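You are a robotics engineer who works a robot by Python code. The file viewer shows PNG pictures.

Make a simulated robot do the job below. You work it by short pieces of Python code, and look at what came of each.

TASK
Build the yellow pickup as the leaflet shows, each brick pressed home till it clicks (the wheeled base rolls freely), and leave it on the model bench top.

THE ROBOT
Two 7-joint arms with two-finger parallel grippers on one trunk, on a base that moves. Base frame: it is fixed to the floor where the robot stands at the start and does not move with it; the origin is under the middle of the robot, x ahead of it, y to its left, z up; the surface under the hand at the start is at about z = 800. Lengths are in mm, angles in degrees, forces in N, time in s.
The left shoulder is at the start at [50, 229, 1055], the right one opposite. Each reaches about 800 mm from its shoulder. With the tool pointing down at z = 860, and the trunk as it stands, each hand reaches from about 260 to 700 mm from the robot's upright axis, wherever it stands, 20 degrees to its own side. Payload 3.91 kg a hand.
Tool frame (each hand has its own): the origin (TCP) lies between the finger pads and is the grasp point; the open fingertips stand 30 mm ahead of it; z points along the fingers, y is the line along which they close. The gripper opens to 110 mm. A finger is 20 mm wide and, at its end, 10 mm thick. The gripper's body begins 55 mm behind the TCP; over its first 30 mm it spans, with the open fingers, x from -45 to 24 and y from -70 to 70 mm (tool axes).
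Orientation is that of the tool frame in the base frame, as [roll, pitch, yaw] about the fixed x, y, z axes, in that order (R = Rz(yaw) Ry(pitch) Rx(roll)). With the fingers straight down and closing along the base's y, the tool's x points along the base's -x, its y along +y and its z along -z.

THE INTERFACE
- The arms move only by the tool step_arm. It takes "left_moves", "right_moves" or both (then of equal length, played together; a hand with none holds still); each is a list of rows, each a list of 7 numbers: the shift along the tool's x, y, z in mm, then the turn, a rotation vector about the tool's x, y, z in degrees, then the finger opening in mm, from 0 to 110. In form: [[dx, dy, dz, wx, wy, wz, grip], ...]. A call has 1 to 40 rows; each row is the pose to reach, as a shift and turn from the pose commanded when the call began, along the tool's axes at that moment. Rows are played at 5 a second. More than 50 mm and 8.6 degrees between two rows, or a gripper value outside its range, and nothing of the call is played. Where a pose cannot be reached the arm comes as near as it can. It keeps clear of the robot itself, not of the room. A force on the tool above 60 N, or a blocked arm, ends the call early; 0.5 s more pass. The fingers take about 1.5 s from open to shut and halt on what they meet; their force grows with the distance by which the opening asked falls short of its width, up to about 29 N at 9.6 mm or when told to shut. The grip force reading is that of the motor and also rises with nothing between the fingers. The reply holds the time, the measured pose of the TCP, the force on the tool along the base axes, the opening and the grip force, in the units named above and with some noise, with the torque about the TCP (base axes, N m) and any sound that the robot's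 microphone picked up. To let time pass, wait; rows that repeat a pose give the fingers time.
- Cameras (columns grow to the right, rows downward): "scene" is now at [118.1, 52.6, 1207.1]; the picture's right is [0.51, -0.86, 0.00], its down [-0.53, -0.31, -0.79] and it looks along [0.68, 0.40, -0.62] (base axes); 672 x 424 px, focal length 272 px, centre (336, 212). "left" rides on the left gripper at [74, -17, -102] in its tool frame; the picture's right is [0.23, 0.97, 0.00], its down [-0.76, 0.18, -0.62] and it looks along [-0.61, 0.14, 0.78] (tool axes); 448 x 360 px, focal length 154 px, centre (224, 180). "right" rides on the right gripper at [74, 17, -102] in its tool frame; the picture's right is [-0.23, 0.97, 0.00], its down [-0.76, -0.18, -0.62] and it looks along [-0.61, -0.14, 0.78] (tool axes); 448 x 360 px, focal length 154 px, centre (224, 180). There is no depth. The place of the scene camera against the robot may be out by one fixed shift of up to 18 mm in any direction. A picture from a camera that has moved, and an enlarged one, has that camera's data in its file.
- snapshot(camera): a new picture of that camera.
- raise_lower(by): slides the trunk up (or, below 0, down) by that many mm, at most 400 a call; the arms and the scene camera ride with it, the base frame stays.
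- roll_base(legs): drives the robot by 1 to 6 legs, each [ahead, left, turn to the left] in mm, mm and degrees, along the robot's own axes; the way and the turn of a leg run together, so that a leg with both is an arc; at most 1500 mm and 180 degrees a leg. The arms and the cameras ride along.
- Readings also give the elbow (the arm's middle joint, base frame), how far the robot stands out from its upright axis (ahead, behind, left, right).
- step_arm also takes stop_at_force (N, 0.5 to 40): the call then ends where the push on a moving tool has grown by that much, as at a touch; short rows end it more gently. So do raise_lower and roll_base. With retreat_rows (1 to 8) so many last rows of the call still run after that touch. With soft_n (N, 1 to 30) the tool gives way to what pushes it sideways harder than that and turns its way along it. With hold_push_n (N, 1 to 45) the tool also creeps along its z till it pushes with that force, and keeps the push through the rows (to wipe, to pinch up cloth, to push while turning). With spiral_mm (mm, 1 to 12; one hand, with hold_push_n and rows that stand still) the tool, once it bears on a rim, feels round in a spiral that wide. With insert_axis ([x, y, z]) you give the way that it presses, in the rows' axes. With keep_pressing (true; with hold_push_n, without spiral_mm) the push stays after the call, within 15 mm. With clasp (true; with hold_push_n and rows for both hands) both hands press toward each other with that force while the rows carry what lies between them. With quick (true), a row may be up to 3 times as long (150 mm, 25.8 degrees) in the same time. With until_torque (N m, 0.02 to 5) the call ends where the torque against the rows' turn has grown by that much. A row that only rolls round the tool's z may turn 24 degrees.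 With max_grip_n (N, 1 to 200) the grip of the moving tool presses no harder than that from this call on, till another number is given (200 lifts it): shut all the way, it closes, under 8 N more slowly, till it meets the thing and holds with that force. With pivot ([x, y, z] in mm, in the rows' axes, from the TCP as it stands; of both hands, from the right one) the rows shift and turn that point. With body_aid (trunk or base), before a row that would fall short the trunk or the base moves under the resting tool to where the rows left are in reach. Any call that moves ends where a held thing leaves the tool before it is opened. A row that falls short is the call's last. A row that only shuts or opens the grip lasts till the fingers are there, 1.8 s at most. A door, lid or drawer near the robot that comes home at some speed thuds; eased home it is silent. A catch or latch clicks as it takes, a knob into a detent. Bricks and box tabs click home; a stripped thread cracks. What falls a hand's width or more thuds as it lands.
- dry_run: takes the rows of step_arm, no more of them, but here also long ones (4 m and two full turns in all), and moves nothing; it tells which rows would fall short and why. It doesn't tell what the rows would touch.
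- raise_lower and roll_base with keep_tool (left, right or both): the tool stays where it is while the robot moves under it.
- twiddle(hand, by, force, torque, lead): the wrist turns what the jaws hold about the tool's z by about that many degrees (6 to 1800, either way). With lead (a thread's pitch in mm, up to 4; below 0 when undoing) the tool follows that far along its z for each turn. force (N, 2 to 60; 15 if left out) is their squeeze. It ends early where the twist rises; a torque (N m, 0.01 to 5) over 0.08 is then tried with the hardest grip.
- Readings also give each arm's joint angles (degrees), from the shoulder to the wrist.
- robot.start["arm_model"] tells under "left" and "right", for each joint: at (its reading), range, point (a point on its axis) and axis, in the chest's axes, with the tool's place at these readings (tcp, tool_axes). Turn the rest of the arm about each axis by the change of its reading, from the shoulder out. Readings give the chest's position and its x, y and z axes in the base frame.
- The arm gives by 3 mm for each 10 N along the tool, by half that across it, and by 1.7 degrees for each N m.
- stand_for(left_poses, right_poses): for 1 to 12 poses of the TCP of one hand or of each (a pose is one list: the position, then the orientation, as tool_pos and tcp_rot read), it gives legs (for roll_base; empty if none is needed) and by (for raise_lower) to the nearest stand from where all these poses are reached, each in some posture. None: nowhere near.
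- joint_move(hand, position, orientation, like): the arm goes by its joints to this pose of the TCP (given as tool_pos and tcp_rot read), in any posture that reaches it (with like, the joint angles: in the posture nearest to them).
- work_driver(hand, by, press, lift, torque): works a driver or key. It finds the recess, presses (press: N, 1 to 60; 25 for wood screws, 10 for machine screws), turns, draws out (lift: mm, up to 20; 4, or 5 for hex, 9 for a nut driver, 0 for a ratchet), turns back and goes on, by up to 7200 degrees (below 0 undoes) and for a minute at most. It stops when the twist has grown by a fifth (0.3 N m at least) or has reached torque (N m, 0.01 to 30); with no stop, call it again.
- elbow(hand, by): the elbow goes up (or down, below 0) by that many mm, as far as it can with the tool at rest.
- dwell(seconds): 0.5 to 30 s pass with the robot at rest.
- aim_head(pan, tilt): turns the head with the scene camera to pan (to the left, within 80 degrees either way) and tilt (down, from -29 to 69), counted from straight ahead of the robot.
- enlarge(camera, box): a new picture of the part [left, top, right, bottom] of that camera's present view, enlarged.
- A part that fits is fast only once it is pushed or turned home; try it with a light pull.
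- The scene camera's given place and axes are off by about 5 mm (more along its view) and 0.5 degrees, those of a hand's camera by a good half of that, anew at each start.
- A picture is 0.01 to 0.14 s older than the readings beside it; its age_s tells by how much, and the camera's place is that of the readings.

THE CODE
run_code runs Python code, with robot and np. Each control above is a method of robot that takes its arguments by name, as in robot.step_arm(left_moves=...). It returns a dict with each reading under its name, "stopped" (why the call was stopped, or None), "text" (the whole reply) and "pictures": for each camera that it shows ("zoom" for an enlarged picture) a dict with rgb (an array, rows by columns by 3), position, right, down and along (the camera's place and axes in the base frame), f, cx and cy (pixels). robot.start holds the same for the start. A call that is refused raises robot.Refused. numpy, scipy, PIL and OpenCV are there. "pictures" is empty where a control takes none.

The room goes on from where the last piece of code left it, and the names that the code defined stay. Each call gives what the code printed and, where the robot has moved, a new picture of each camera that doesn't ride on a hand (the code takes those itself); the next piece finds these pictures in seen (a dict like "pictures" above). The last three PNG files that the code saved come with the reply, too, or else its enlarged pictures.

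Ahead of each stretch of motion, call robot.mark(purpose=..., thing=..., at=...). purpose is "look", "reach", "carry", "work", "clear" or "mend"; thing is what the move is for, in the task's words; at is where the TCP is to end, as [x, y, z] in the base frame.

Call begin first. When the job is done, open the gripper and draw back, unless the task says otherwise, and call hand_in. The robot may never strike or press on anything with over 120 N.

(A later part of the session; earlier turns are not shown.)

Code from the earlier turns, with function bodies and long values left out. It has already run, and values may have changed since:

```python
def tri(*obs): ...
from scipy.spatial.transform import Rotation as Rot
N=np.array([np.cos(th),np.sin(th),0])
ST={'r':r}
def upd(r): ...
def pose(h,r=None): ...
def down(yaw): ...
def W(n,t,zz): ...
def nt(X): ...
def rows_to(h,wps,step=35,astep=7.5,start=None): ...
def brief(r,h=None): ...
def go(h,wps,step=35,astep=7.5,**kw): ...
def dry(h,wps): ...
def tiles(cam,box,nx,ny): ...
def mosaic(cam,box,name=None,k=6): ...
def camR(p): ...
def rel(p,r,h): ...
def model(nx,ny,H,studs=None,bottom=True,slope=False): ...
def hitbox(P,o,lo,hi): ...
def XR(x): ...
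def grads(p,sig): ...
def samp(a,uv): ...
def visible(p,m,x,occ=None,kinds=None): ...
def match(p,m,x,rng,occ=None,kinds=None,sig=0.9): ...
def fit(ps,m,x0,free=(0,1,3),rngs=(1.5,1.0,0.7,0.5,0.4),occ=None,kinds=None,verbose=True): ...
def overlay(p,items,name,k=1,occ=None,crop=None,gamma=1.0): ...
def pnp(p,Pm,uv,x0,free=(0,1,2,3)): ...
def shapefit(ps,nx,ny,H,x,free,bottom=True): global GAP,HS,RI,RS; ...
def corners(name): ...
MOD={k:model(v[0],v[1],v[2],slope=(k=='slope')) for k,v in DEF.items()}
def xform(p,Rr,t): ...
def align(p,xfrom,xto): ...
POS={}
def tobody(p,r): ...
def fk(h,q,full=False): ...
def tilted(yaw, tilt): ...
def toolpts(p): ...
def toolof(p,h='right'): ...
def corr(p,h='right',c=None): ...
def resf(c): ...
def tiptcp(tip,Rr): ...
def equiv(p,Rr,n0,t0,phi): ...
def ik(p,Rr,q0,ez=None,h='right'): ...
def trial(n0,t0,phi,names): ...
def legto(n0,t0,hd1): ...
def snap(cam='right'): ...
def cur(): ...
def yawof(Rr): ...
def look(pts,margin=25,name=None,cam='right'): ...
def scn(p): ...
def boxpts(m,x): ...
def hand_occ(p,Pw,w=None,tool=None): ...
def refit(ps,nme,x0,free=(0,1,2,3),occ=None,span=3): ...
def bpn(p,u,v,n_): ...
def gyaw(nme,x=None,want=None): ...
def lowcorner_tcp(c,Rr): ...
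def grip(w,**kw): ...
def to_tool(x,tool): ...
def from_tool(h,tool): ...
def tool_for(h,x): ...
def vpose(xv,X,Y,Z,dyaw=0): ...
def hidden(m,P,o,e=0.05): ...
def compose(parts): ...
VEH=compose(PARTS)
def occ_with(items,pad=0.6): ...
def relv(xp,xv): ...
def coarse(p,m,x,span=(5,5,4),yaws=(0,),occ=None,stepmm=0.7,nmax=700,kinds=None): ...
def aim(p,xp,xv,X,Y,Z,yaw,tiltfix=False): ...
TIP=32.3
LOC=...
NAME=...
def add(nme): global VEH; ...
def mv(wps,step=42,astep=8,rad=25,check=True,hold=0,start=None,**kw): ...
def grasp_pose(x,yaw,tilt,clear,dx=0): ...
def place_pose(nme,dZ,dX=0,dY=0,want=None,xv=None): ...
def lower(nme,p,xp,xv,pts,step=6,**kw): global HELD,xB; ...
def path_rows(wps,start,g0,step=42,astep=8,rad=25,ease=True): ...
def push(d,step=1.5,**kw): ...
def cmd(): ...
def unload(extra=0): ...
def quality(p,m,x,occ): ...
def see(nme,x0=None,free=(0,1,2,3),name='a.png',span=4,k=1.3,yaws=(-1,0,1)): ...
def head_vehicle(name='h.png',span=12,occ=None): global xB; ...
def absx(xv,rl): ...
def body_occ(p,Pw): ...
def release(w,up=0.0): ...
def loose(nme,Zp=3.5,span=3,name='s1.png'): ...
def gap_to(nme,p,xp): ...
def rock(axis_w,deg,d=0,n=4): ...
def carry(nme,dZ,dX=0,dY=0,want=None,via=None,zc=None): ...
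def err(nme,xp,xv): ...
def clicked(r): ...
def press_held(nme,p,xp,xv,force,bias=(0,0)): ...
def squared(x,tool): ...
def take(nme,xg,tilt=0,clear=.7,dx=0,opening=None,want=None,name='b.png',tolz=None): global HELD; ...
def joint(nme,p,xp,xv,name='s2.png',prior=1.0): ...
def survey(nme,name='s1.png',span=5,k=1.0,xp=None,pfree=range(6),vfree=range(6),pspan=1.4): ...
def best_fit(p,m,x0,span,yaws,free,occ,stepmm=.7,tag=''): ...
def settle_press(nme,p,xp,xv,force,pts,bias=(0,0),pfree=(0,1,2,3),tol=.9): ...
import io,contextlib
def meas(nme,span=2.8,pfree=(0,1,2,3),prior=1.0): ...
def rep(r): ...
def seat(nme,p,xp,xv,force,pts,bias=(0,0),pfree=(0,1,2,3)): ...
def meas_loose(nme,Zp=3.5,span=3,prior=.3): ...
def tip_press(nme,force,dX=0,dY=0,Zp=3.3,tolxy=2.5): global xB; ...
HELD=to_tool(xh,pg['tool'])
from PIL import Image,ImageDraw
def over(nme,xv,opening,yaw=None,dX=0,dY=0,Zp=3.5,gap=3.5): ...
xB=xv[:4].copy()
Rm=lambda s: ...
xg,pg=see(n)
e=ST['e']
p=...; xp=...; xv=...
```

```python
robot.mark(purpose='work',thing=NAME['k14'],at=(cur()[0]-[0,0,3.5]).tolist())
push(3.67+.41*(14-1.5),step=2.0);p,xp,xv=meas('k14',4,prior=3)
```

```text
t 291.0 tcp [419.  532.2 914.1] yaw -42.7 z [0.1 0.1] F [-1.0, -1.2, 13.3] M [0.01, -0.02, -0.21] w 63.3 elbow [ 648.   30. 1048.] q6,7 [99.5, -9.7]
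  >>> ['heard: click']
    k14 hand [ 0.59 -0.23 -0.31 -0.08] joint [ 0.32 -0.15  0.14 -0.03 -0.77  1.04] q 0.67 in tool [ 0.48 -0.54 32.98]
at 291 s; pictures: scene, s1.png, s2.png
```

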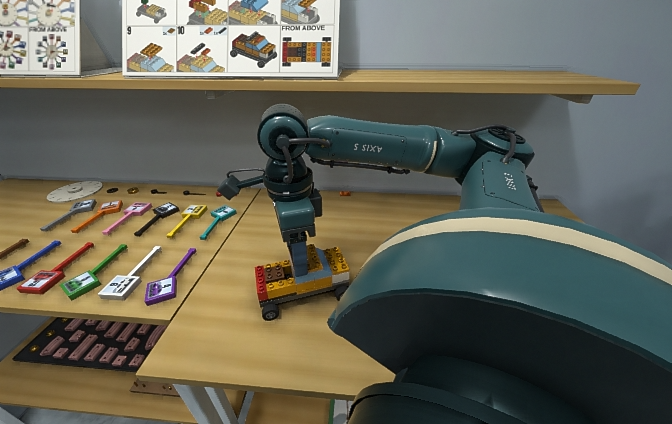

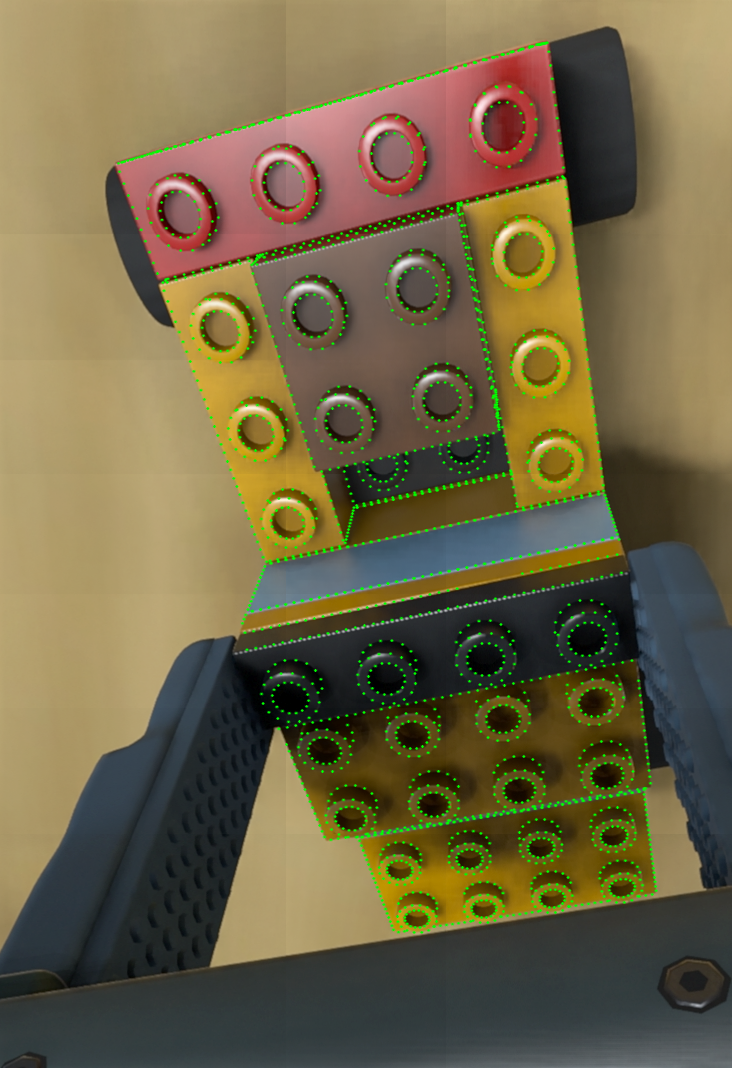

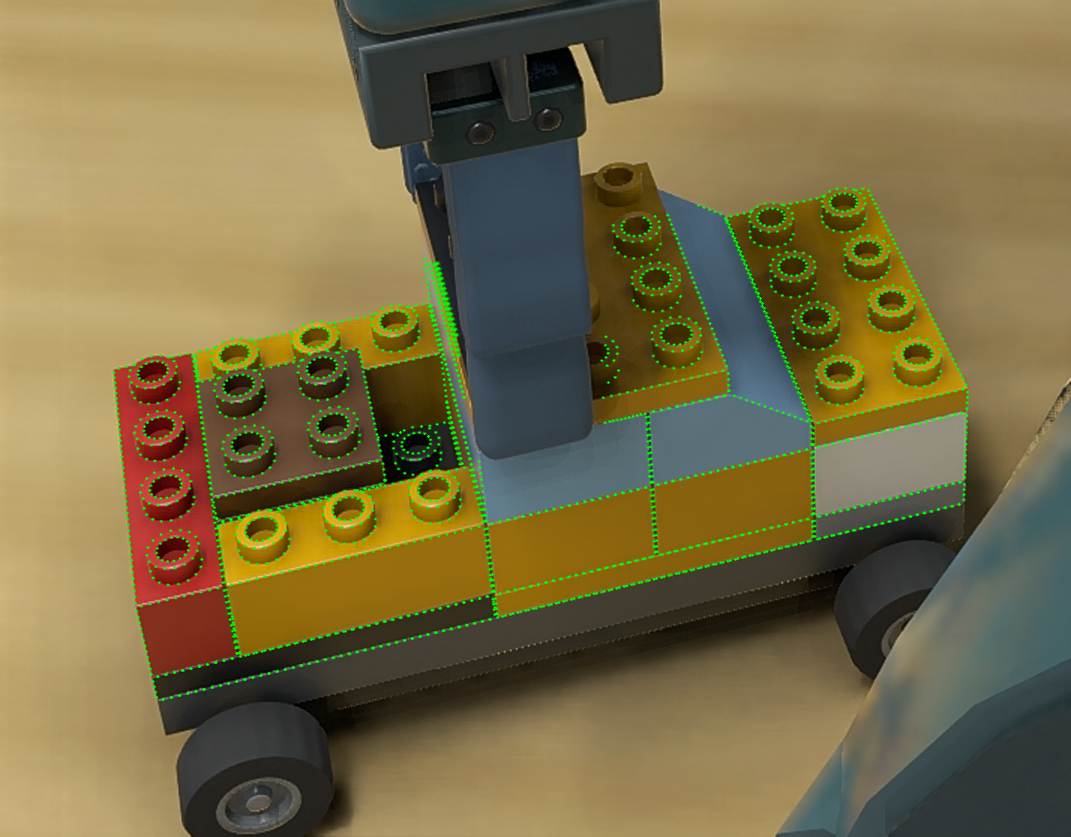

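```python
add('k14');xB=xv[:4].copy();xB[2]=817
print({i:j['range'] for i,j in enumerate(robot.start['arm_model']['right']['joints'])} if 'joints' in robot.start['arm_model']['right'] else robot.start['arm_model']['right'])
print(ST['r']['right_joint angles'])
n='orange';yw=gyaw(n);xo=np.r_[POS[n][:2],797.3,POS[n][3]]
g,Rg=grasp_pose(xo,yw,20,1.0,.5);print(yw,nt(g))
H0=to_tool(np.r_[xo,0,0],(g,Rg));keep=HELD;HELD=H0
st=cmd()
def tryp(wps):
    rows=path_rows(wps,st,63,60,12,0);print(len(rows),robot.dry_run(right_moves=rows)['text'][:700])
for want in (xB[3],xB[3]+180):
    tg,Rp=place_pose(n,14,0,0,want);tf,_=place_pose(n,0,0,0,want);print(want,nt(tg),yawof(Rp))
    tryp([(st[0]+[0,0,25],st[1],63),(tg,Rp,63),(tf,Rp,63)])
HELD=keep
tryp([(st[0]+[0,0,25],st[1],63),(W(750,290,880),down(0),63),(g+[0,0,18],Rg,63),(g,Rg,63)])
```

```text
{'at': [105.44, -0.13, -68.01, 74.66, -79.77, 114.71, -99.94], 'range': [[-66.0, 170.0], [-23.0, 147.0], [-147.0, 147.0], [2.0, 144.0], [-164.0, 164.0], [-115.0, 115.0], [-172.0, 172.0]], 'point': [[50.0, -164.6, 0.0], [50.0, -229.0, 0.0], [139.6, -228.8, 24.8], [346.8, -209.7, 89.7], [381.0, -128.7, 133.1], [413.0, 53.8, 218.3], [413.0, 53.8, 163.3]], 'axis': [[0.0, -1.0, 0.0], [0.2662, 0.0, -0.9639], [0.9639, 0.0023, 0.2662], [-0.2459, -0.3745, 0.894], [0.1569, 0.8948, 0.418], [-0.985, 0.1727, 0.0001], [-0.0001, 0.0, -1.0]], 'slides': [False, False, False, False, False, False, False], 'tcp': [413.0, 53.8, 28.3], 'tool_axes': [[-1.0, 0.0001, 0.0001], [0.0001, 1.0, 0.0], [-0.0001, 0.0, -1.0]]}
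[67.5, 87.6, -56.2, 126.6, -84.0, 99.5, -9.7]
28.42302356493026 [974.39 257.81 832.07]
-43.03370865513906 [606.17 299.57 929.77] -43.03370865513908
4 every row is in reach
136.96629134486093 [614.5  280.19 929.77] 136.96629134486093
20 right hand would fall short: row 15, 16, 17, 18, 19, 20 (row 15: joint 7 at its end (1 is at the shoulder); short by 1.0 mm and 5.0 degrees; another posture of the arm reaches the last pose; with body_aid the robot looks for a place from which the rows are in reach)
12 every row is in reach
at 291 s; pictures: scene
```

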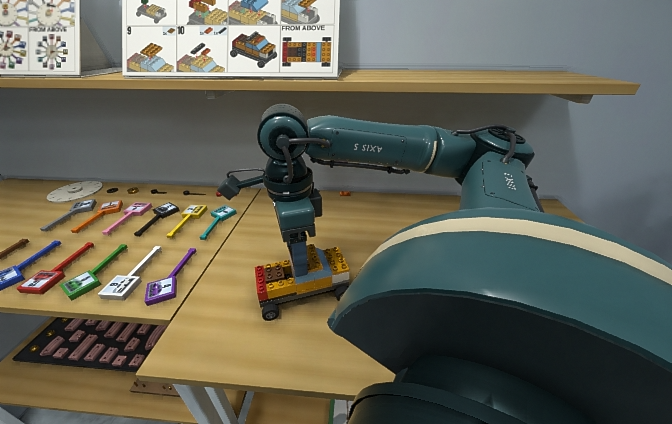

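```python
robot.mark(purpose='clear',thing=NAME['k14'],at=(cur()[0]+[0,0,18]).tolist())
release(72)
t,Rt=cur();Rm=lambda s:Rt*Rot.from_rotvec((Rt.inv()*Rg).as_rotvec()*s)
robot.mark(purpose='reach',thing=NAME['orange'],at=g.tolist())
mv([(t+[0,0,19],Rt,72),(W(680,308,928),Rm(.2),66),(W(755,294,874),Rm(.45),58),(W(900,270,860),Rm(.95),50),(g+[0,0,19]-N*7,Rg,50)],rad=10,step=42,hold=1)
xg,pg=see('orange',span=5,k=2)
s=robot.snapshot(camera='right')['pictures']['right'];Image.fromarray(s['rgb']).resize((896,720),Image.LANCZOS).save('w.png')
```

```text
t 292.1 tcp [418.8 532.8 913.9] yaw -42.3 z [ 0.2 -0.1] F [0.5, -0.1, -0.4] M [0.03, 0.04, 0.0] w 72.0 elbow [ 650.   29. 1050.] q6,7 [100.0, -9.9]
t 295.5 tcp [782.3 624.  849.6] yaw 28.3 z [17.1  9.5] F [-0.3, -0.5, 0.4] M [-0.01, 0.02, 0.04] w 49.9 elbow [ 660.   73. 1027.] q6,7 [74.2, -142.9]
orange fit [798.06 634.37 797.6  -61.32] q [0.56 0.56 0.56]
at 296 s; pictures: scene, a.png, w.png
```

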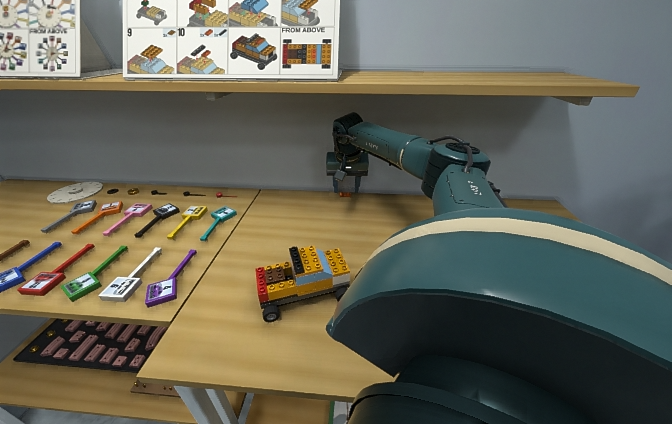

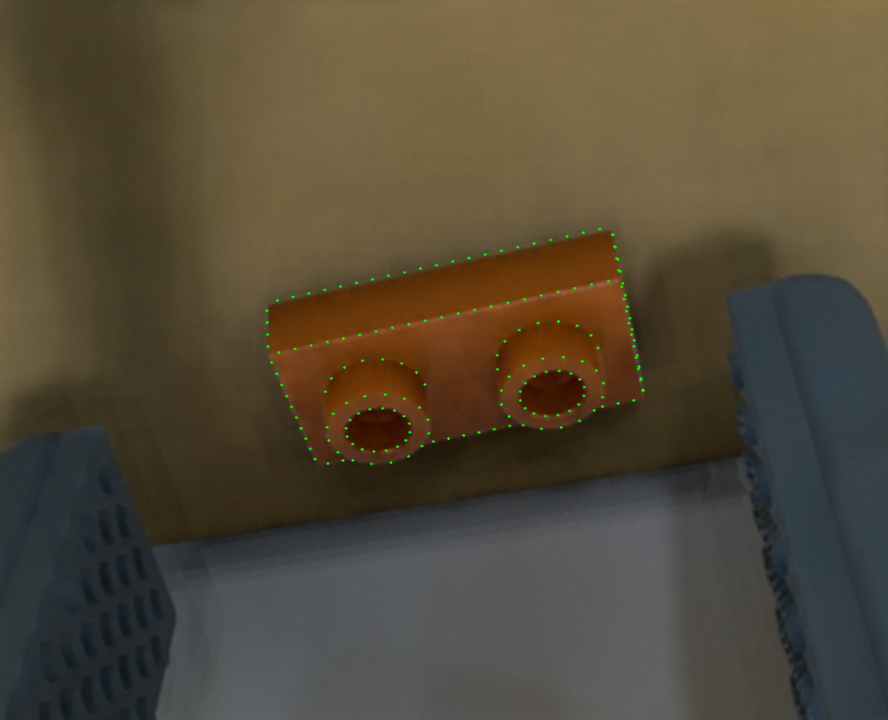

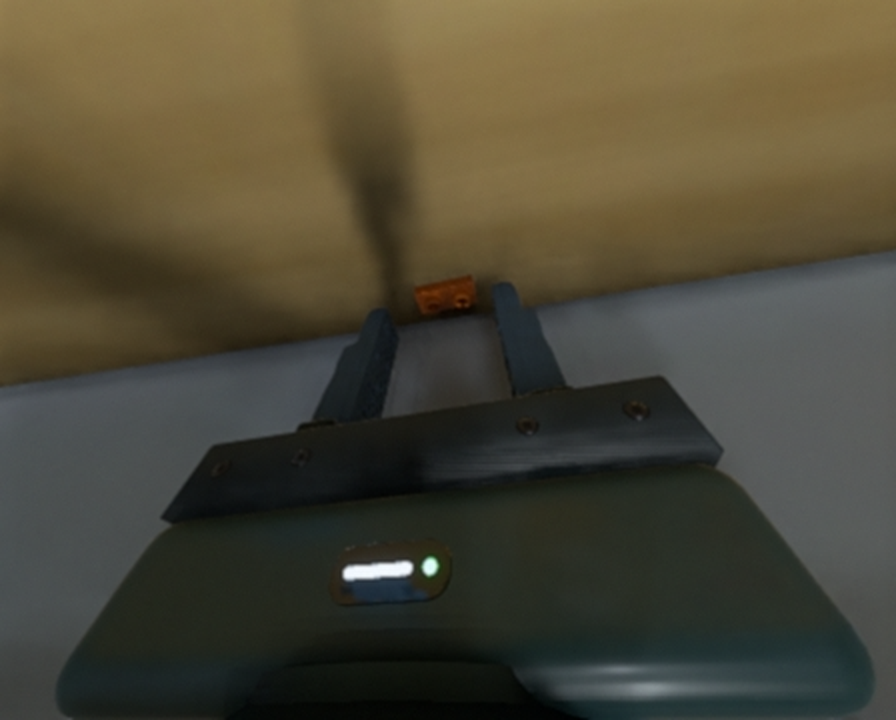

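```python
def bpz(p,u,v,z):
    d=np.array(p['along'])+np.array(p['right'])*(u-p['cx'])/p['f']+np.array(p['down'])*(v-p['cy'])/p['f'];o=np.array(p['position']);return o+d*(z-o[2])/d[2]
wn=[nt(bpz(pg,u/2,v/2,xg[2]))[0] for u,v in ((160,545),(740,457))];print('wall',wn,'plate',nt(xg[:3]))
g2,Rg2=grasp_pose(xg,gyaw('orange',xg),20,1.2,.5)
far=max(nt(g2+Rg2.apply([-45,s,-55]))[0] for s in (-70,70));print('body reaches',far)
assert far<min(wn)-3
x3=take('orange',xg,tilt=20,clear=1.2,dx=.5,opening=44)
print(to_tool(x3,cur())[0],min((cur()[0]+cur()[1].apply([s,0,TIP]))[2] for s in (-10,10))-x3[2])
```

```text
wall [np.float64(1010.9908093546566), np.float64(1010.3020597722974)] plate [985.74 260.09 797.6 ]
body reaches 1004.6968082307613
t 296.6 tcp [788.9 629.3 834.5] yaw 28.2 z [17.2  9.4] F [0.3, 0.5, 0.8] M [0.02, 0.0, 0.02] w 44.6 elbow [ 660.   87. 1022.] q6,7 [72.0, -144.9]
orange fit [797.23 634.22 799.28 -61.53] q [0.56 0.57 0.57]
before grip: piece in tool [ 2.99  0.3  36.39] tips above underside 1.45
t 297.4 tcp [789.4 628.8 833.6] yaw 28.6 z [17.2  9.4] F [-0.9, 0.6, 0.3] M [0.03, 0.01, -0.01] w 31.1 elbow [ 662.   86. 1023.] q6,7 [72.0, -145.2]
orange fit [798.96 633.38 798.41 -61.38  -0.    -0.01] q [0.54 0.55 0.54]
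fit [799.86 633.59 797.86 -62.15   1.9   -0.82] n 130 med 0.061
held [ 2.08 -0.54 36.65]
[ 2.08 -0.54 36.65] 1.3794196984778182
at 297 s; pictures: scene, b.png
```

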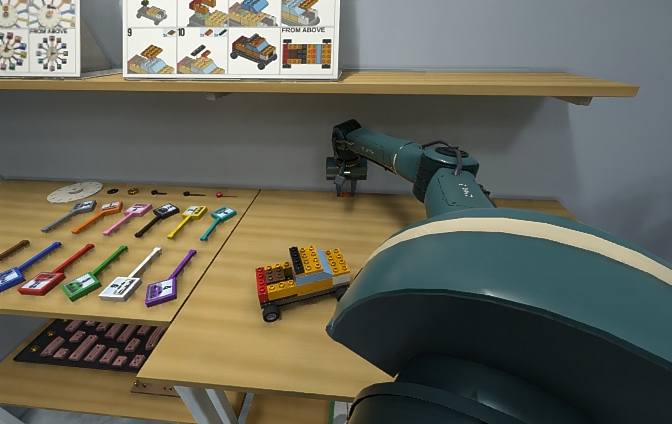

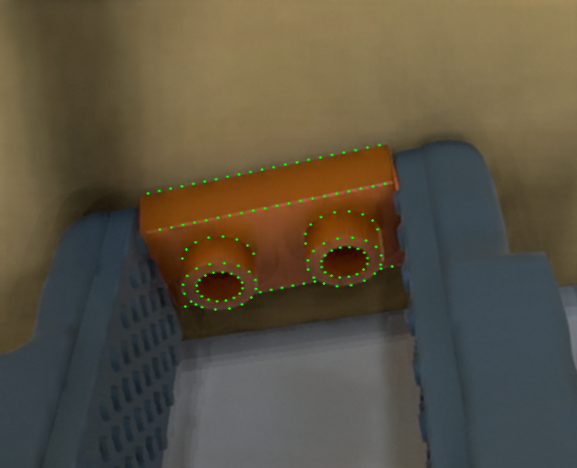

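```python
carry('orange',14,0,0,want=xB[3],via=[(W(962,259,856),.0),(W(820,274,868),.2),(W(755,282,886),.42),(W(690,290,934),.72)])
p,xp,xv=survey('orange',span=5,pfree=(0,1,2,3));xp,xv=joint('orange',p,xp,xv);print(xv)
```

```text
t 301.4 tcp [433.7 519.8 929.9] yaw -42.9 z [ 14.5 -13.5] F [-0.7, -0.4, -0.4] M [0.02, 0.01, 0.01] w 31.1 elbow [ 659.   73. 1080.] q6,7 [115.0, -4.4]
vehicle fit [424.61 527.42 817.99 -42.99   0.44   0.09] q [0.61 0.6  0.6 ]
piece fit [ 441.06  512.34  894.86 -132.33    0.22    0.04] q [0.56 0.53 0.53]
  in tool [ 2.32 -0.49 36.54]
orange error [-1.8   0.78 12.88  0.66  0.29 -0.41]
joint n [128, 1833, 0, 3014] in tool [ 2.2  -0.53 36.71] orange error [-1.62  0.74 12.76  0.58  0.61 -0.48]
[424.6  527.42 818.01 -42.99   0.45   0.09]
at 301 s; pictures: scene, s1.png, s2.png
```

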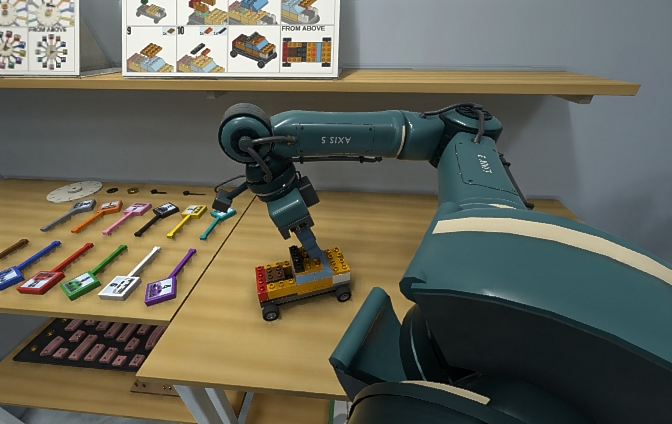

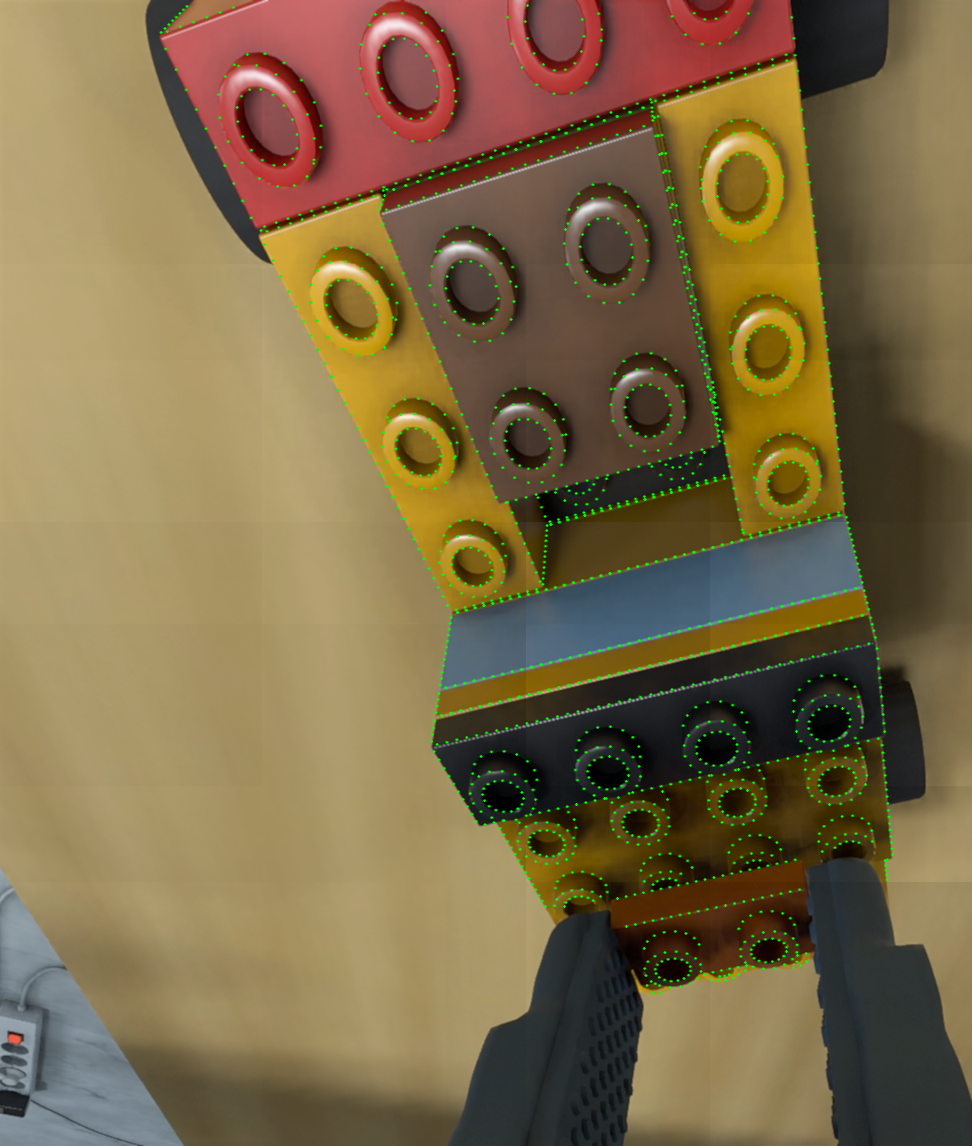

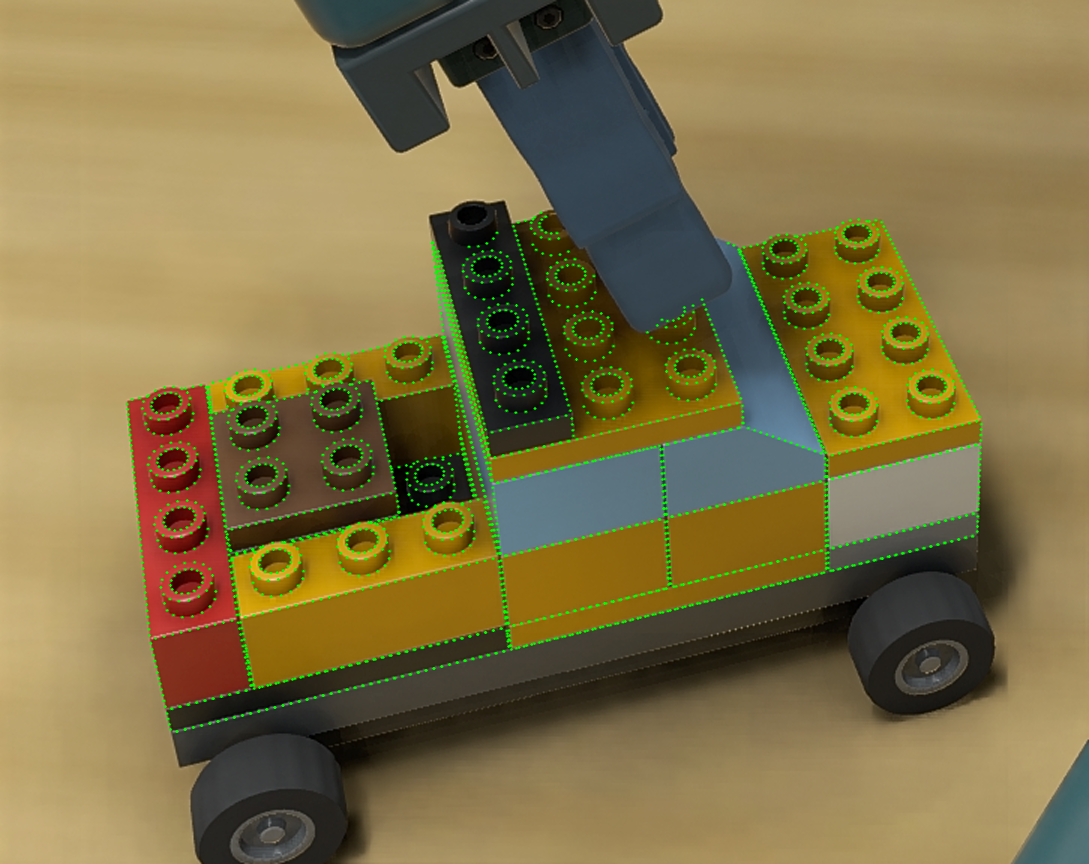

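```python
lower('orange',p,xp,xv,[(0,0,6.2)],step=4,hold=1)
p,xp,xv=meas('orange',prior=4);e=ST['e']
if max(abs(e[0]),abs(e[1]))<1.2 and e[2]>4.6:
    lower('orange',p,xp,xv,[(0,0,min(5,e[2])),(0,0,2.7)],step=1.2,hold=1)
    p,xp,xv=meas('orange',2.1,prior=4)
```

```text
t 302.4 tcp [435.1 518.2 923.9] yaw -43.5 z [ 14.4 -13.6] F [-0.3, 1.0, 0.9] M [-0.03, -0.03, 0.01] w 31.1 elbow [ 661.   71. 1076.] q6,7 [114.4, -4.0]
    orange hand [ 0.27  0.03  7.13 -0.46] joint [ 0.28  0.03  7.13 -0.47  0.56 -0.49] q 0.59 in tool [ 2.26 -0.53 36.63]
t 303.5 tcp [433.9 518.9 920.8] yaw -43.6 z [ 14.5 -13.6] F [0.6, -0.1, 4.2] M [0.0, -0.06, -0.01] w 31.1 elbow [ 660.   73. 1075.] q6,7 [113.8, -3.9]
    orange hand [-0.18  0.29  3.19 -0.41] joint [-0.1   0.28  3.13 -0.42  0.6  -0.3 ] q 0.58 in tool [ 2.06 -0.57 37.01]
at 304 s; pictures: scene, s1.png, s2.png
```

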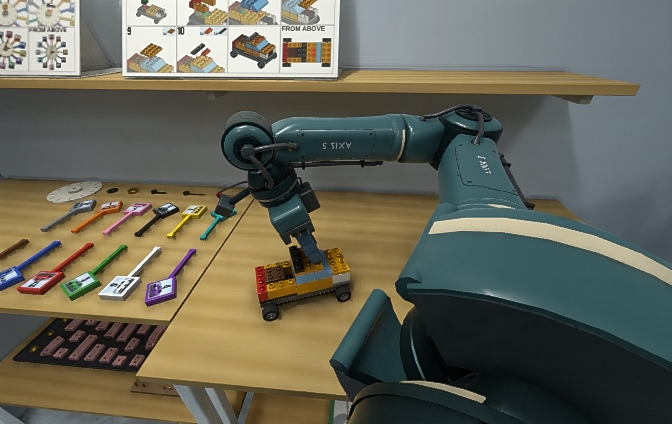

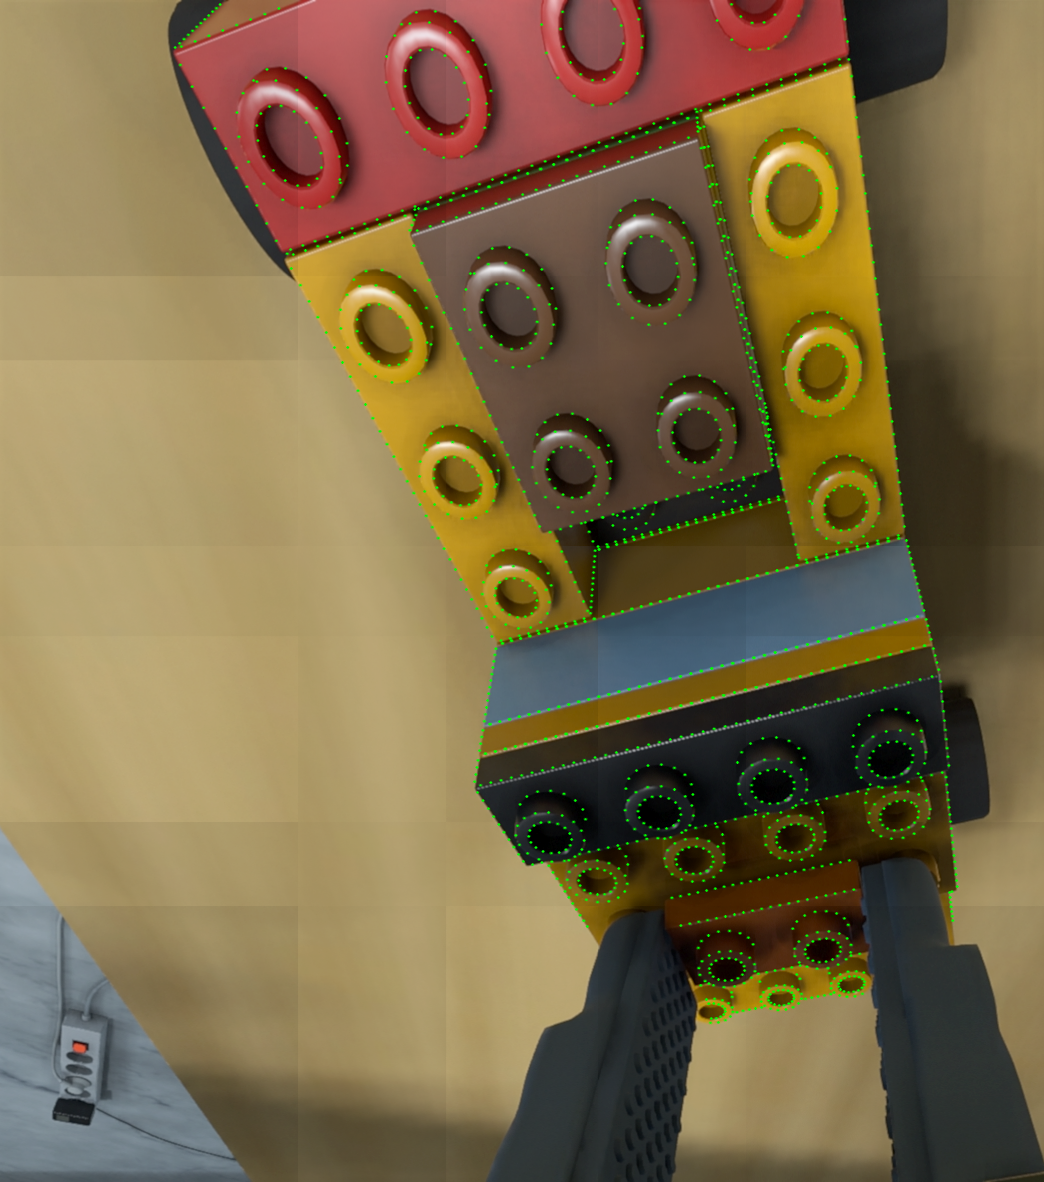

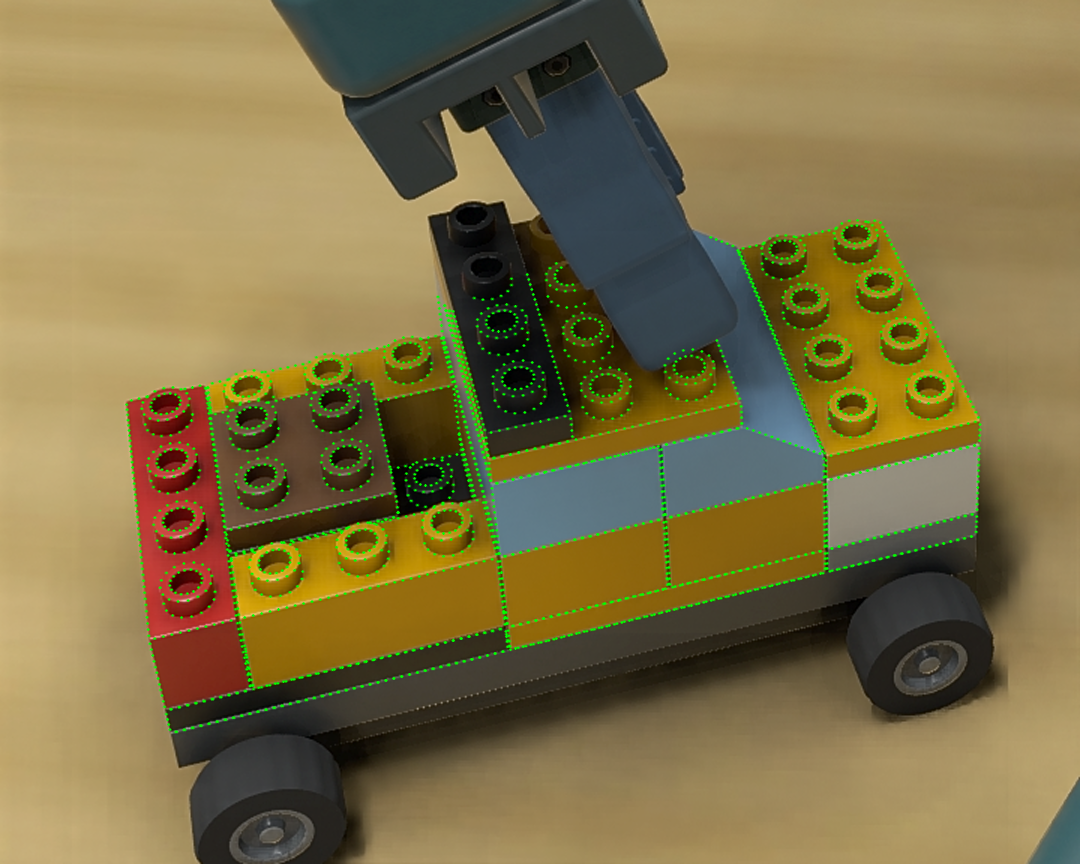

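```python
robot.mark(purpose='work',thing=NAME['orange'],at=(cur()[0]-[0,0,3]).tolist())
push(4.4,step=1.5);p,xp,xv=meas('orange',2.8,prior=4)
```

```text
t 304.3 tcp [434.2 519.4 920.4] yaw -43.5 z [ 14.8 -13.5] F [0.4, -1.0, 14.4] M [-0.13, -0.15, 0.0] w 31.1 elbow [ 660.   73. 1075.] q6,7 [113.8, -3.8]
    orange hand [-0.17  0.31  3.15 -0.44] joint [-0.23  0.32  3.21 -0.46  0.8  -0.1 ] q 0.57 in tool [ 2.15 -0.53 36.83]
at 304 s; pictures: scene, s1.png, s2.png
```

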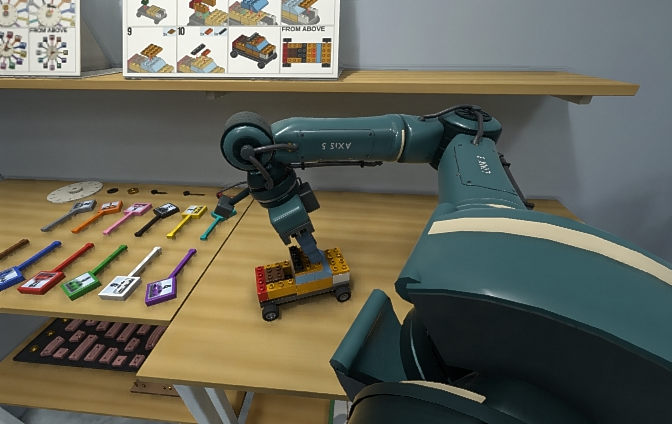

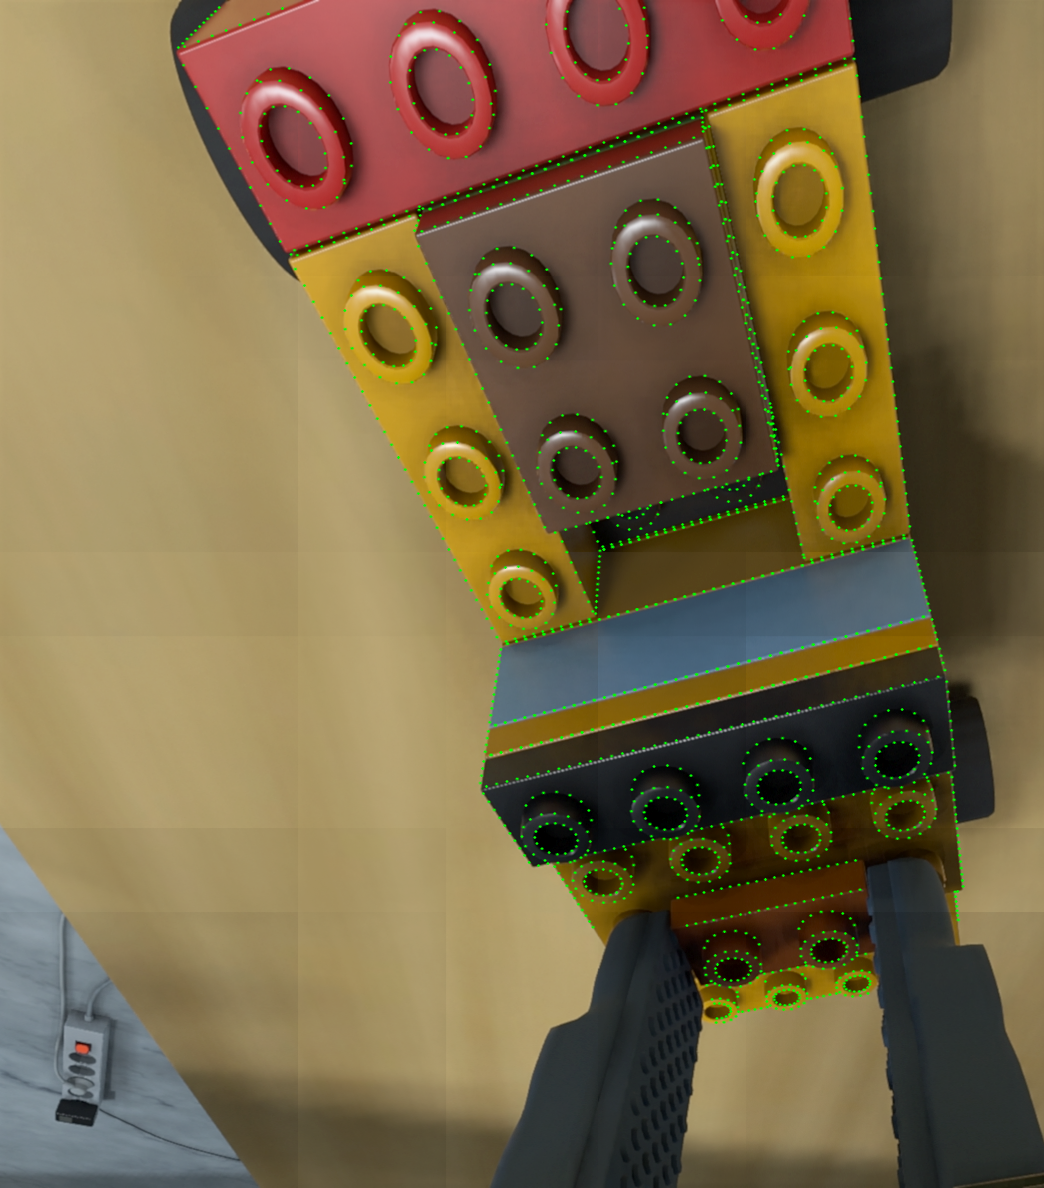

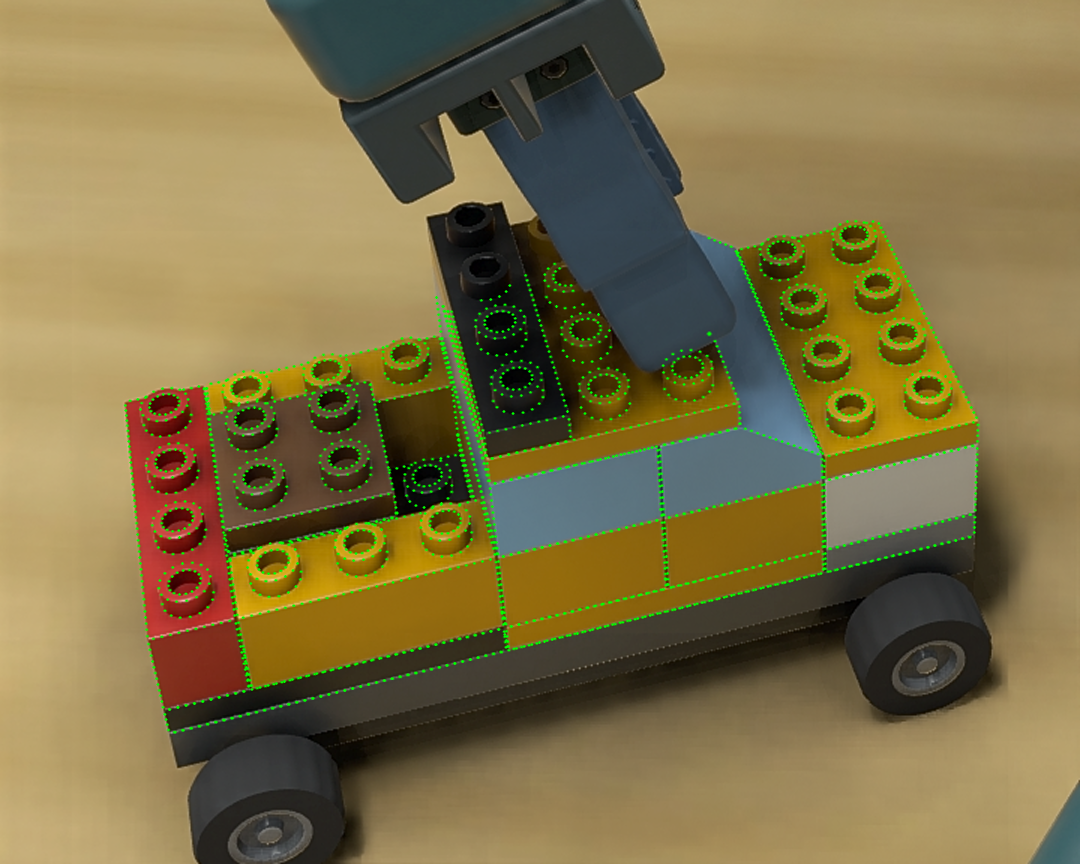

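```python
def fit_at(nme,p,xv,Z,x0):
    X,Y,Z0,_=LOC[nme];m=MOD[nme];t,Rr=XR(xv)
    ocp=lambda pp,P:hand_occ(pp,P)|hidden(VEH,Rr.inv().apply(P-t),Rr.inv().apply(np.array(pp['position'])-t),.5)
    d=x0[:3]-np.array(p['position']);d/=abs(d[2]);x=x0.copy();x[:3]-=d*(Z-(relv(x0,xv)[2]-Z0))
    x=fit(p,m,x,(0,1,3),rngs=(.5,.4,.4),occ=ocp,verbose=False)
    return x,relv(x,xv)-[X,Y,Z0,ST['yawloc'],0,0],quality(p,m,x,ocp),ocp
for Z in (2.6,3.2,3.7,4.2,4.7):
    x,e,q,ocp=fit_at('orange',p,xv,Z,xp);print(Z,e,round(q,3),to_tool(x,p['tool'])[0])
x,e,q,ocp=fit_at('orange',p,xv,4.2,xp)
pz=look(boxpts(MOD['orange'],x),90);pz['w']=31
Image.fromarray((255*(np.clip(pz['rgb'],0,255)/255.)**.55).astype('uint8')).resize((pz['rgb'].shape[1]*3,pz['rgb'].shape[0]*3),Image.LANCZOS).save('z0.png')
overlay(pz,[(MOD['orange'],x)],'z1.png',3,occ=ocp,gamma=.55);
```

```text
2.6 [ 0.45  0.2   2.6  -0.51  0.8  -0.1 ] 0.566 [ 1.72 -0.65 37.63]
3.2 [-0.22  0.33  3.2  -0.56  0.8  -0.1 ] 0.572 [ 2.14 -0.52 36.84]
3.7 [-0.77  0.42  3.7  -0.55  0.8  -0.1 ] 0.524 [ 2.48 -0.43 36.18]
4.2 [-1.35  0.54  4.2  -0.42  0.8  -0.1 ] 0.537 [ 2.85 -0.32 35.51]
4.7 [-1.91  0.65  4.7  -0.46  0.8  -0.1 ] 0.508 [ 3.2  -0.22 34.84]
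at 304 s; pictures: z0.png, z1.png
```

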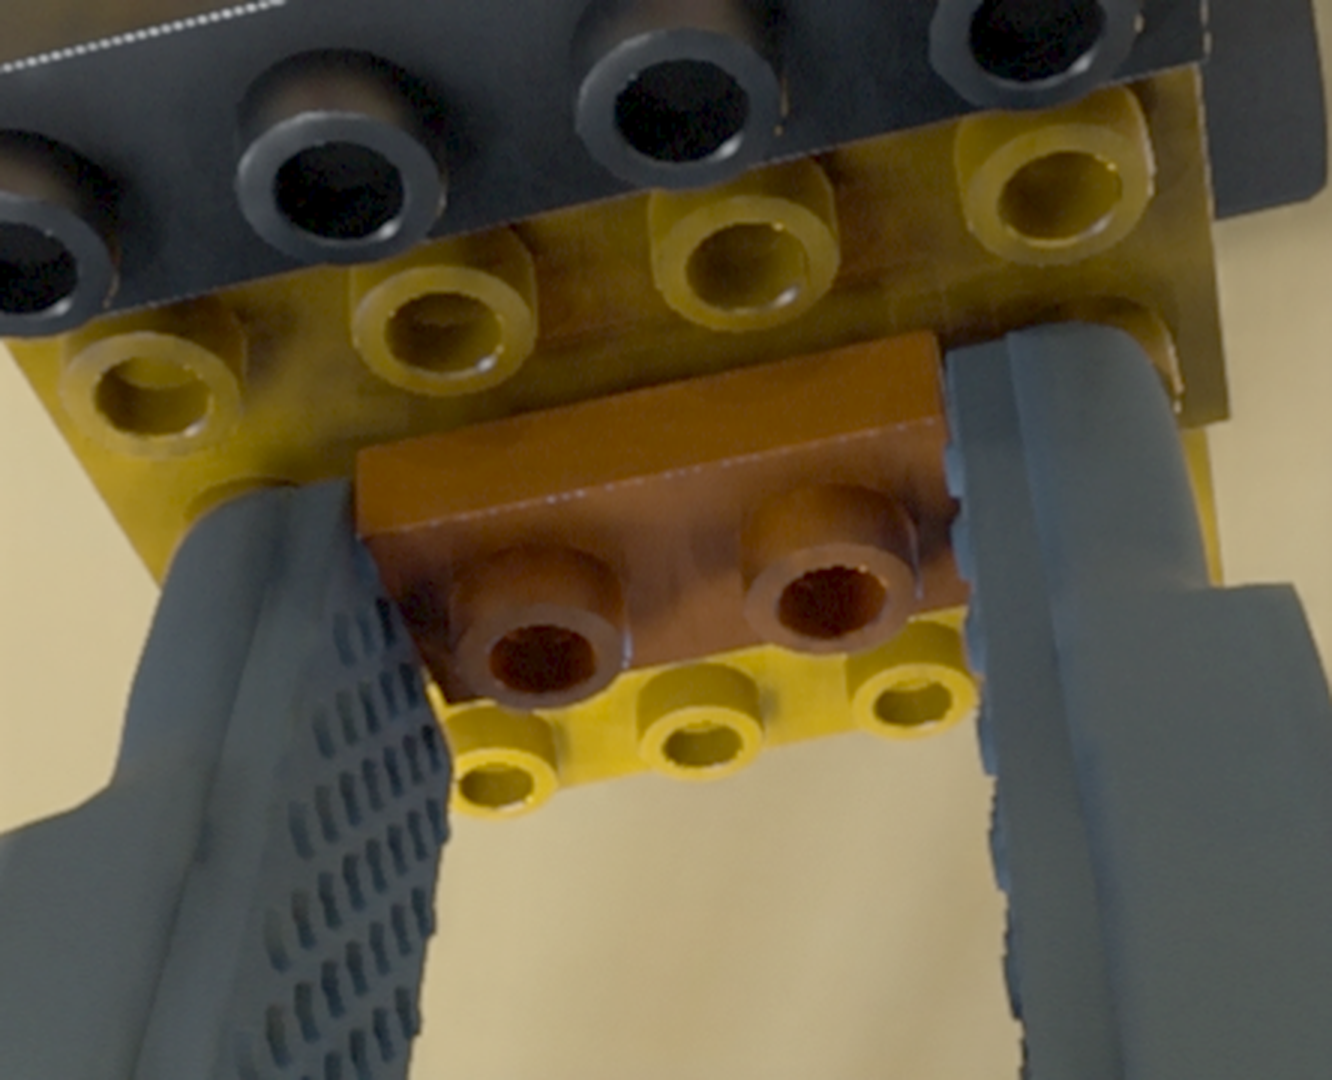

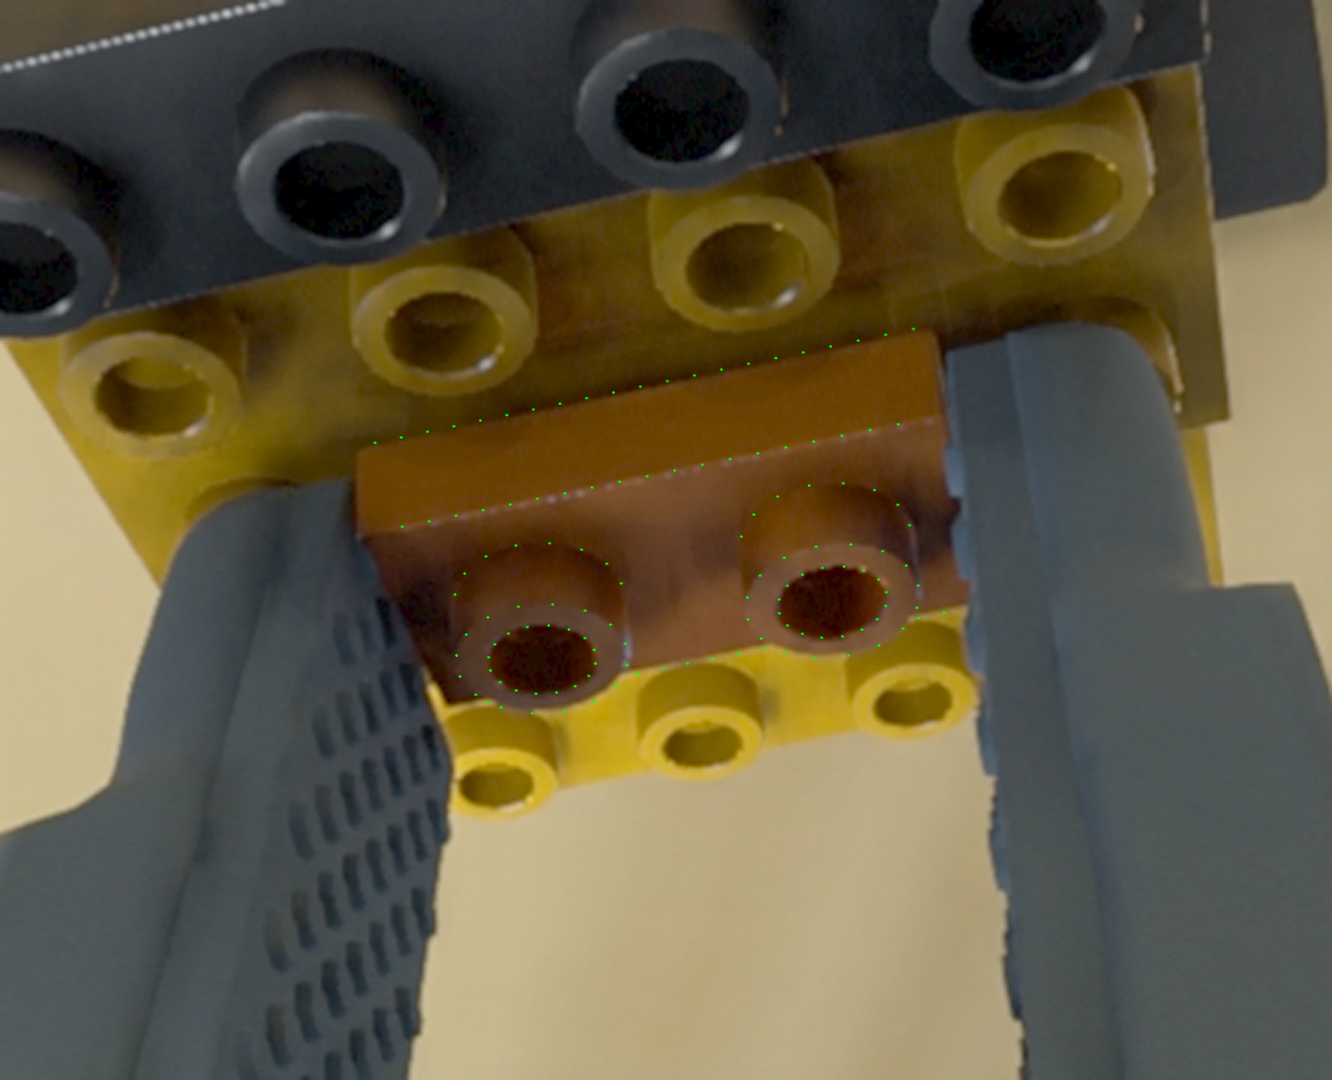

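```python
def locked(nme,zt=35.75,span=2.8):
    with contextlib.redirect_stdout(io.StringIO()):
        p,xp,xv=survey(nme,span=span,pfree=(0,1,2,3),pspan=2.0)
    d=xp[:3]-np.array(p['position']);d/=d@p['tool'][1].apply([0,0,1.]);x=xp.copy();x[:3]+=d*(zt-to_tool(xp,p['tool'])[0][2])
    print('  free',ST['e'][:4],end=' locked ');err(nme,x,xv);print('   in tool',to_tool(x,p['tool'])[0]);return p,x,xv
xp=fit_at('orange',p,xv,4.05,xp)[0]
robot.mark(purpose='carry',thing=NAME['orange'],at=(cur()[0]+[.8,-1.1,-.5]).tolist())
lower('orange',p,xp,xv,[(-1.15,.5,6.2),(0,0,6.0)],step=2.6,hold=1)
p,xp,xv=locked('orange')
```

```text
t 305.4 tcp [435.3 516.6 922.9] yaw -43.0 z [ 14.3 -13.6] F [0.4, 0.0, -0.3] M [-0.01, 0.0, -0.01] w 31.1 elbow [ 660.   74. 1078.] q6,7 [114.4, -4.4]
  free [ 0.35 -1.02  5.01 -0.  ] locked orange error [-0.34 -0.89  5.63 -0.    0.68 -0.56]
   in tool [ 2.68 -0.4  35.75]
at 305 s; pictures: scene, s1.png
```

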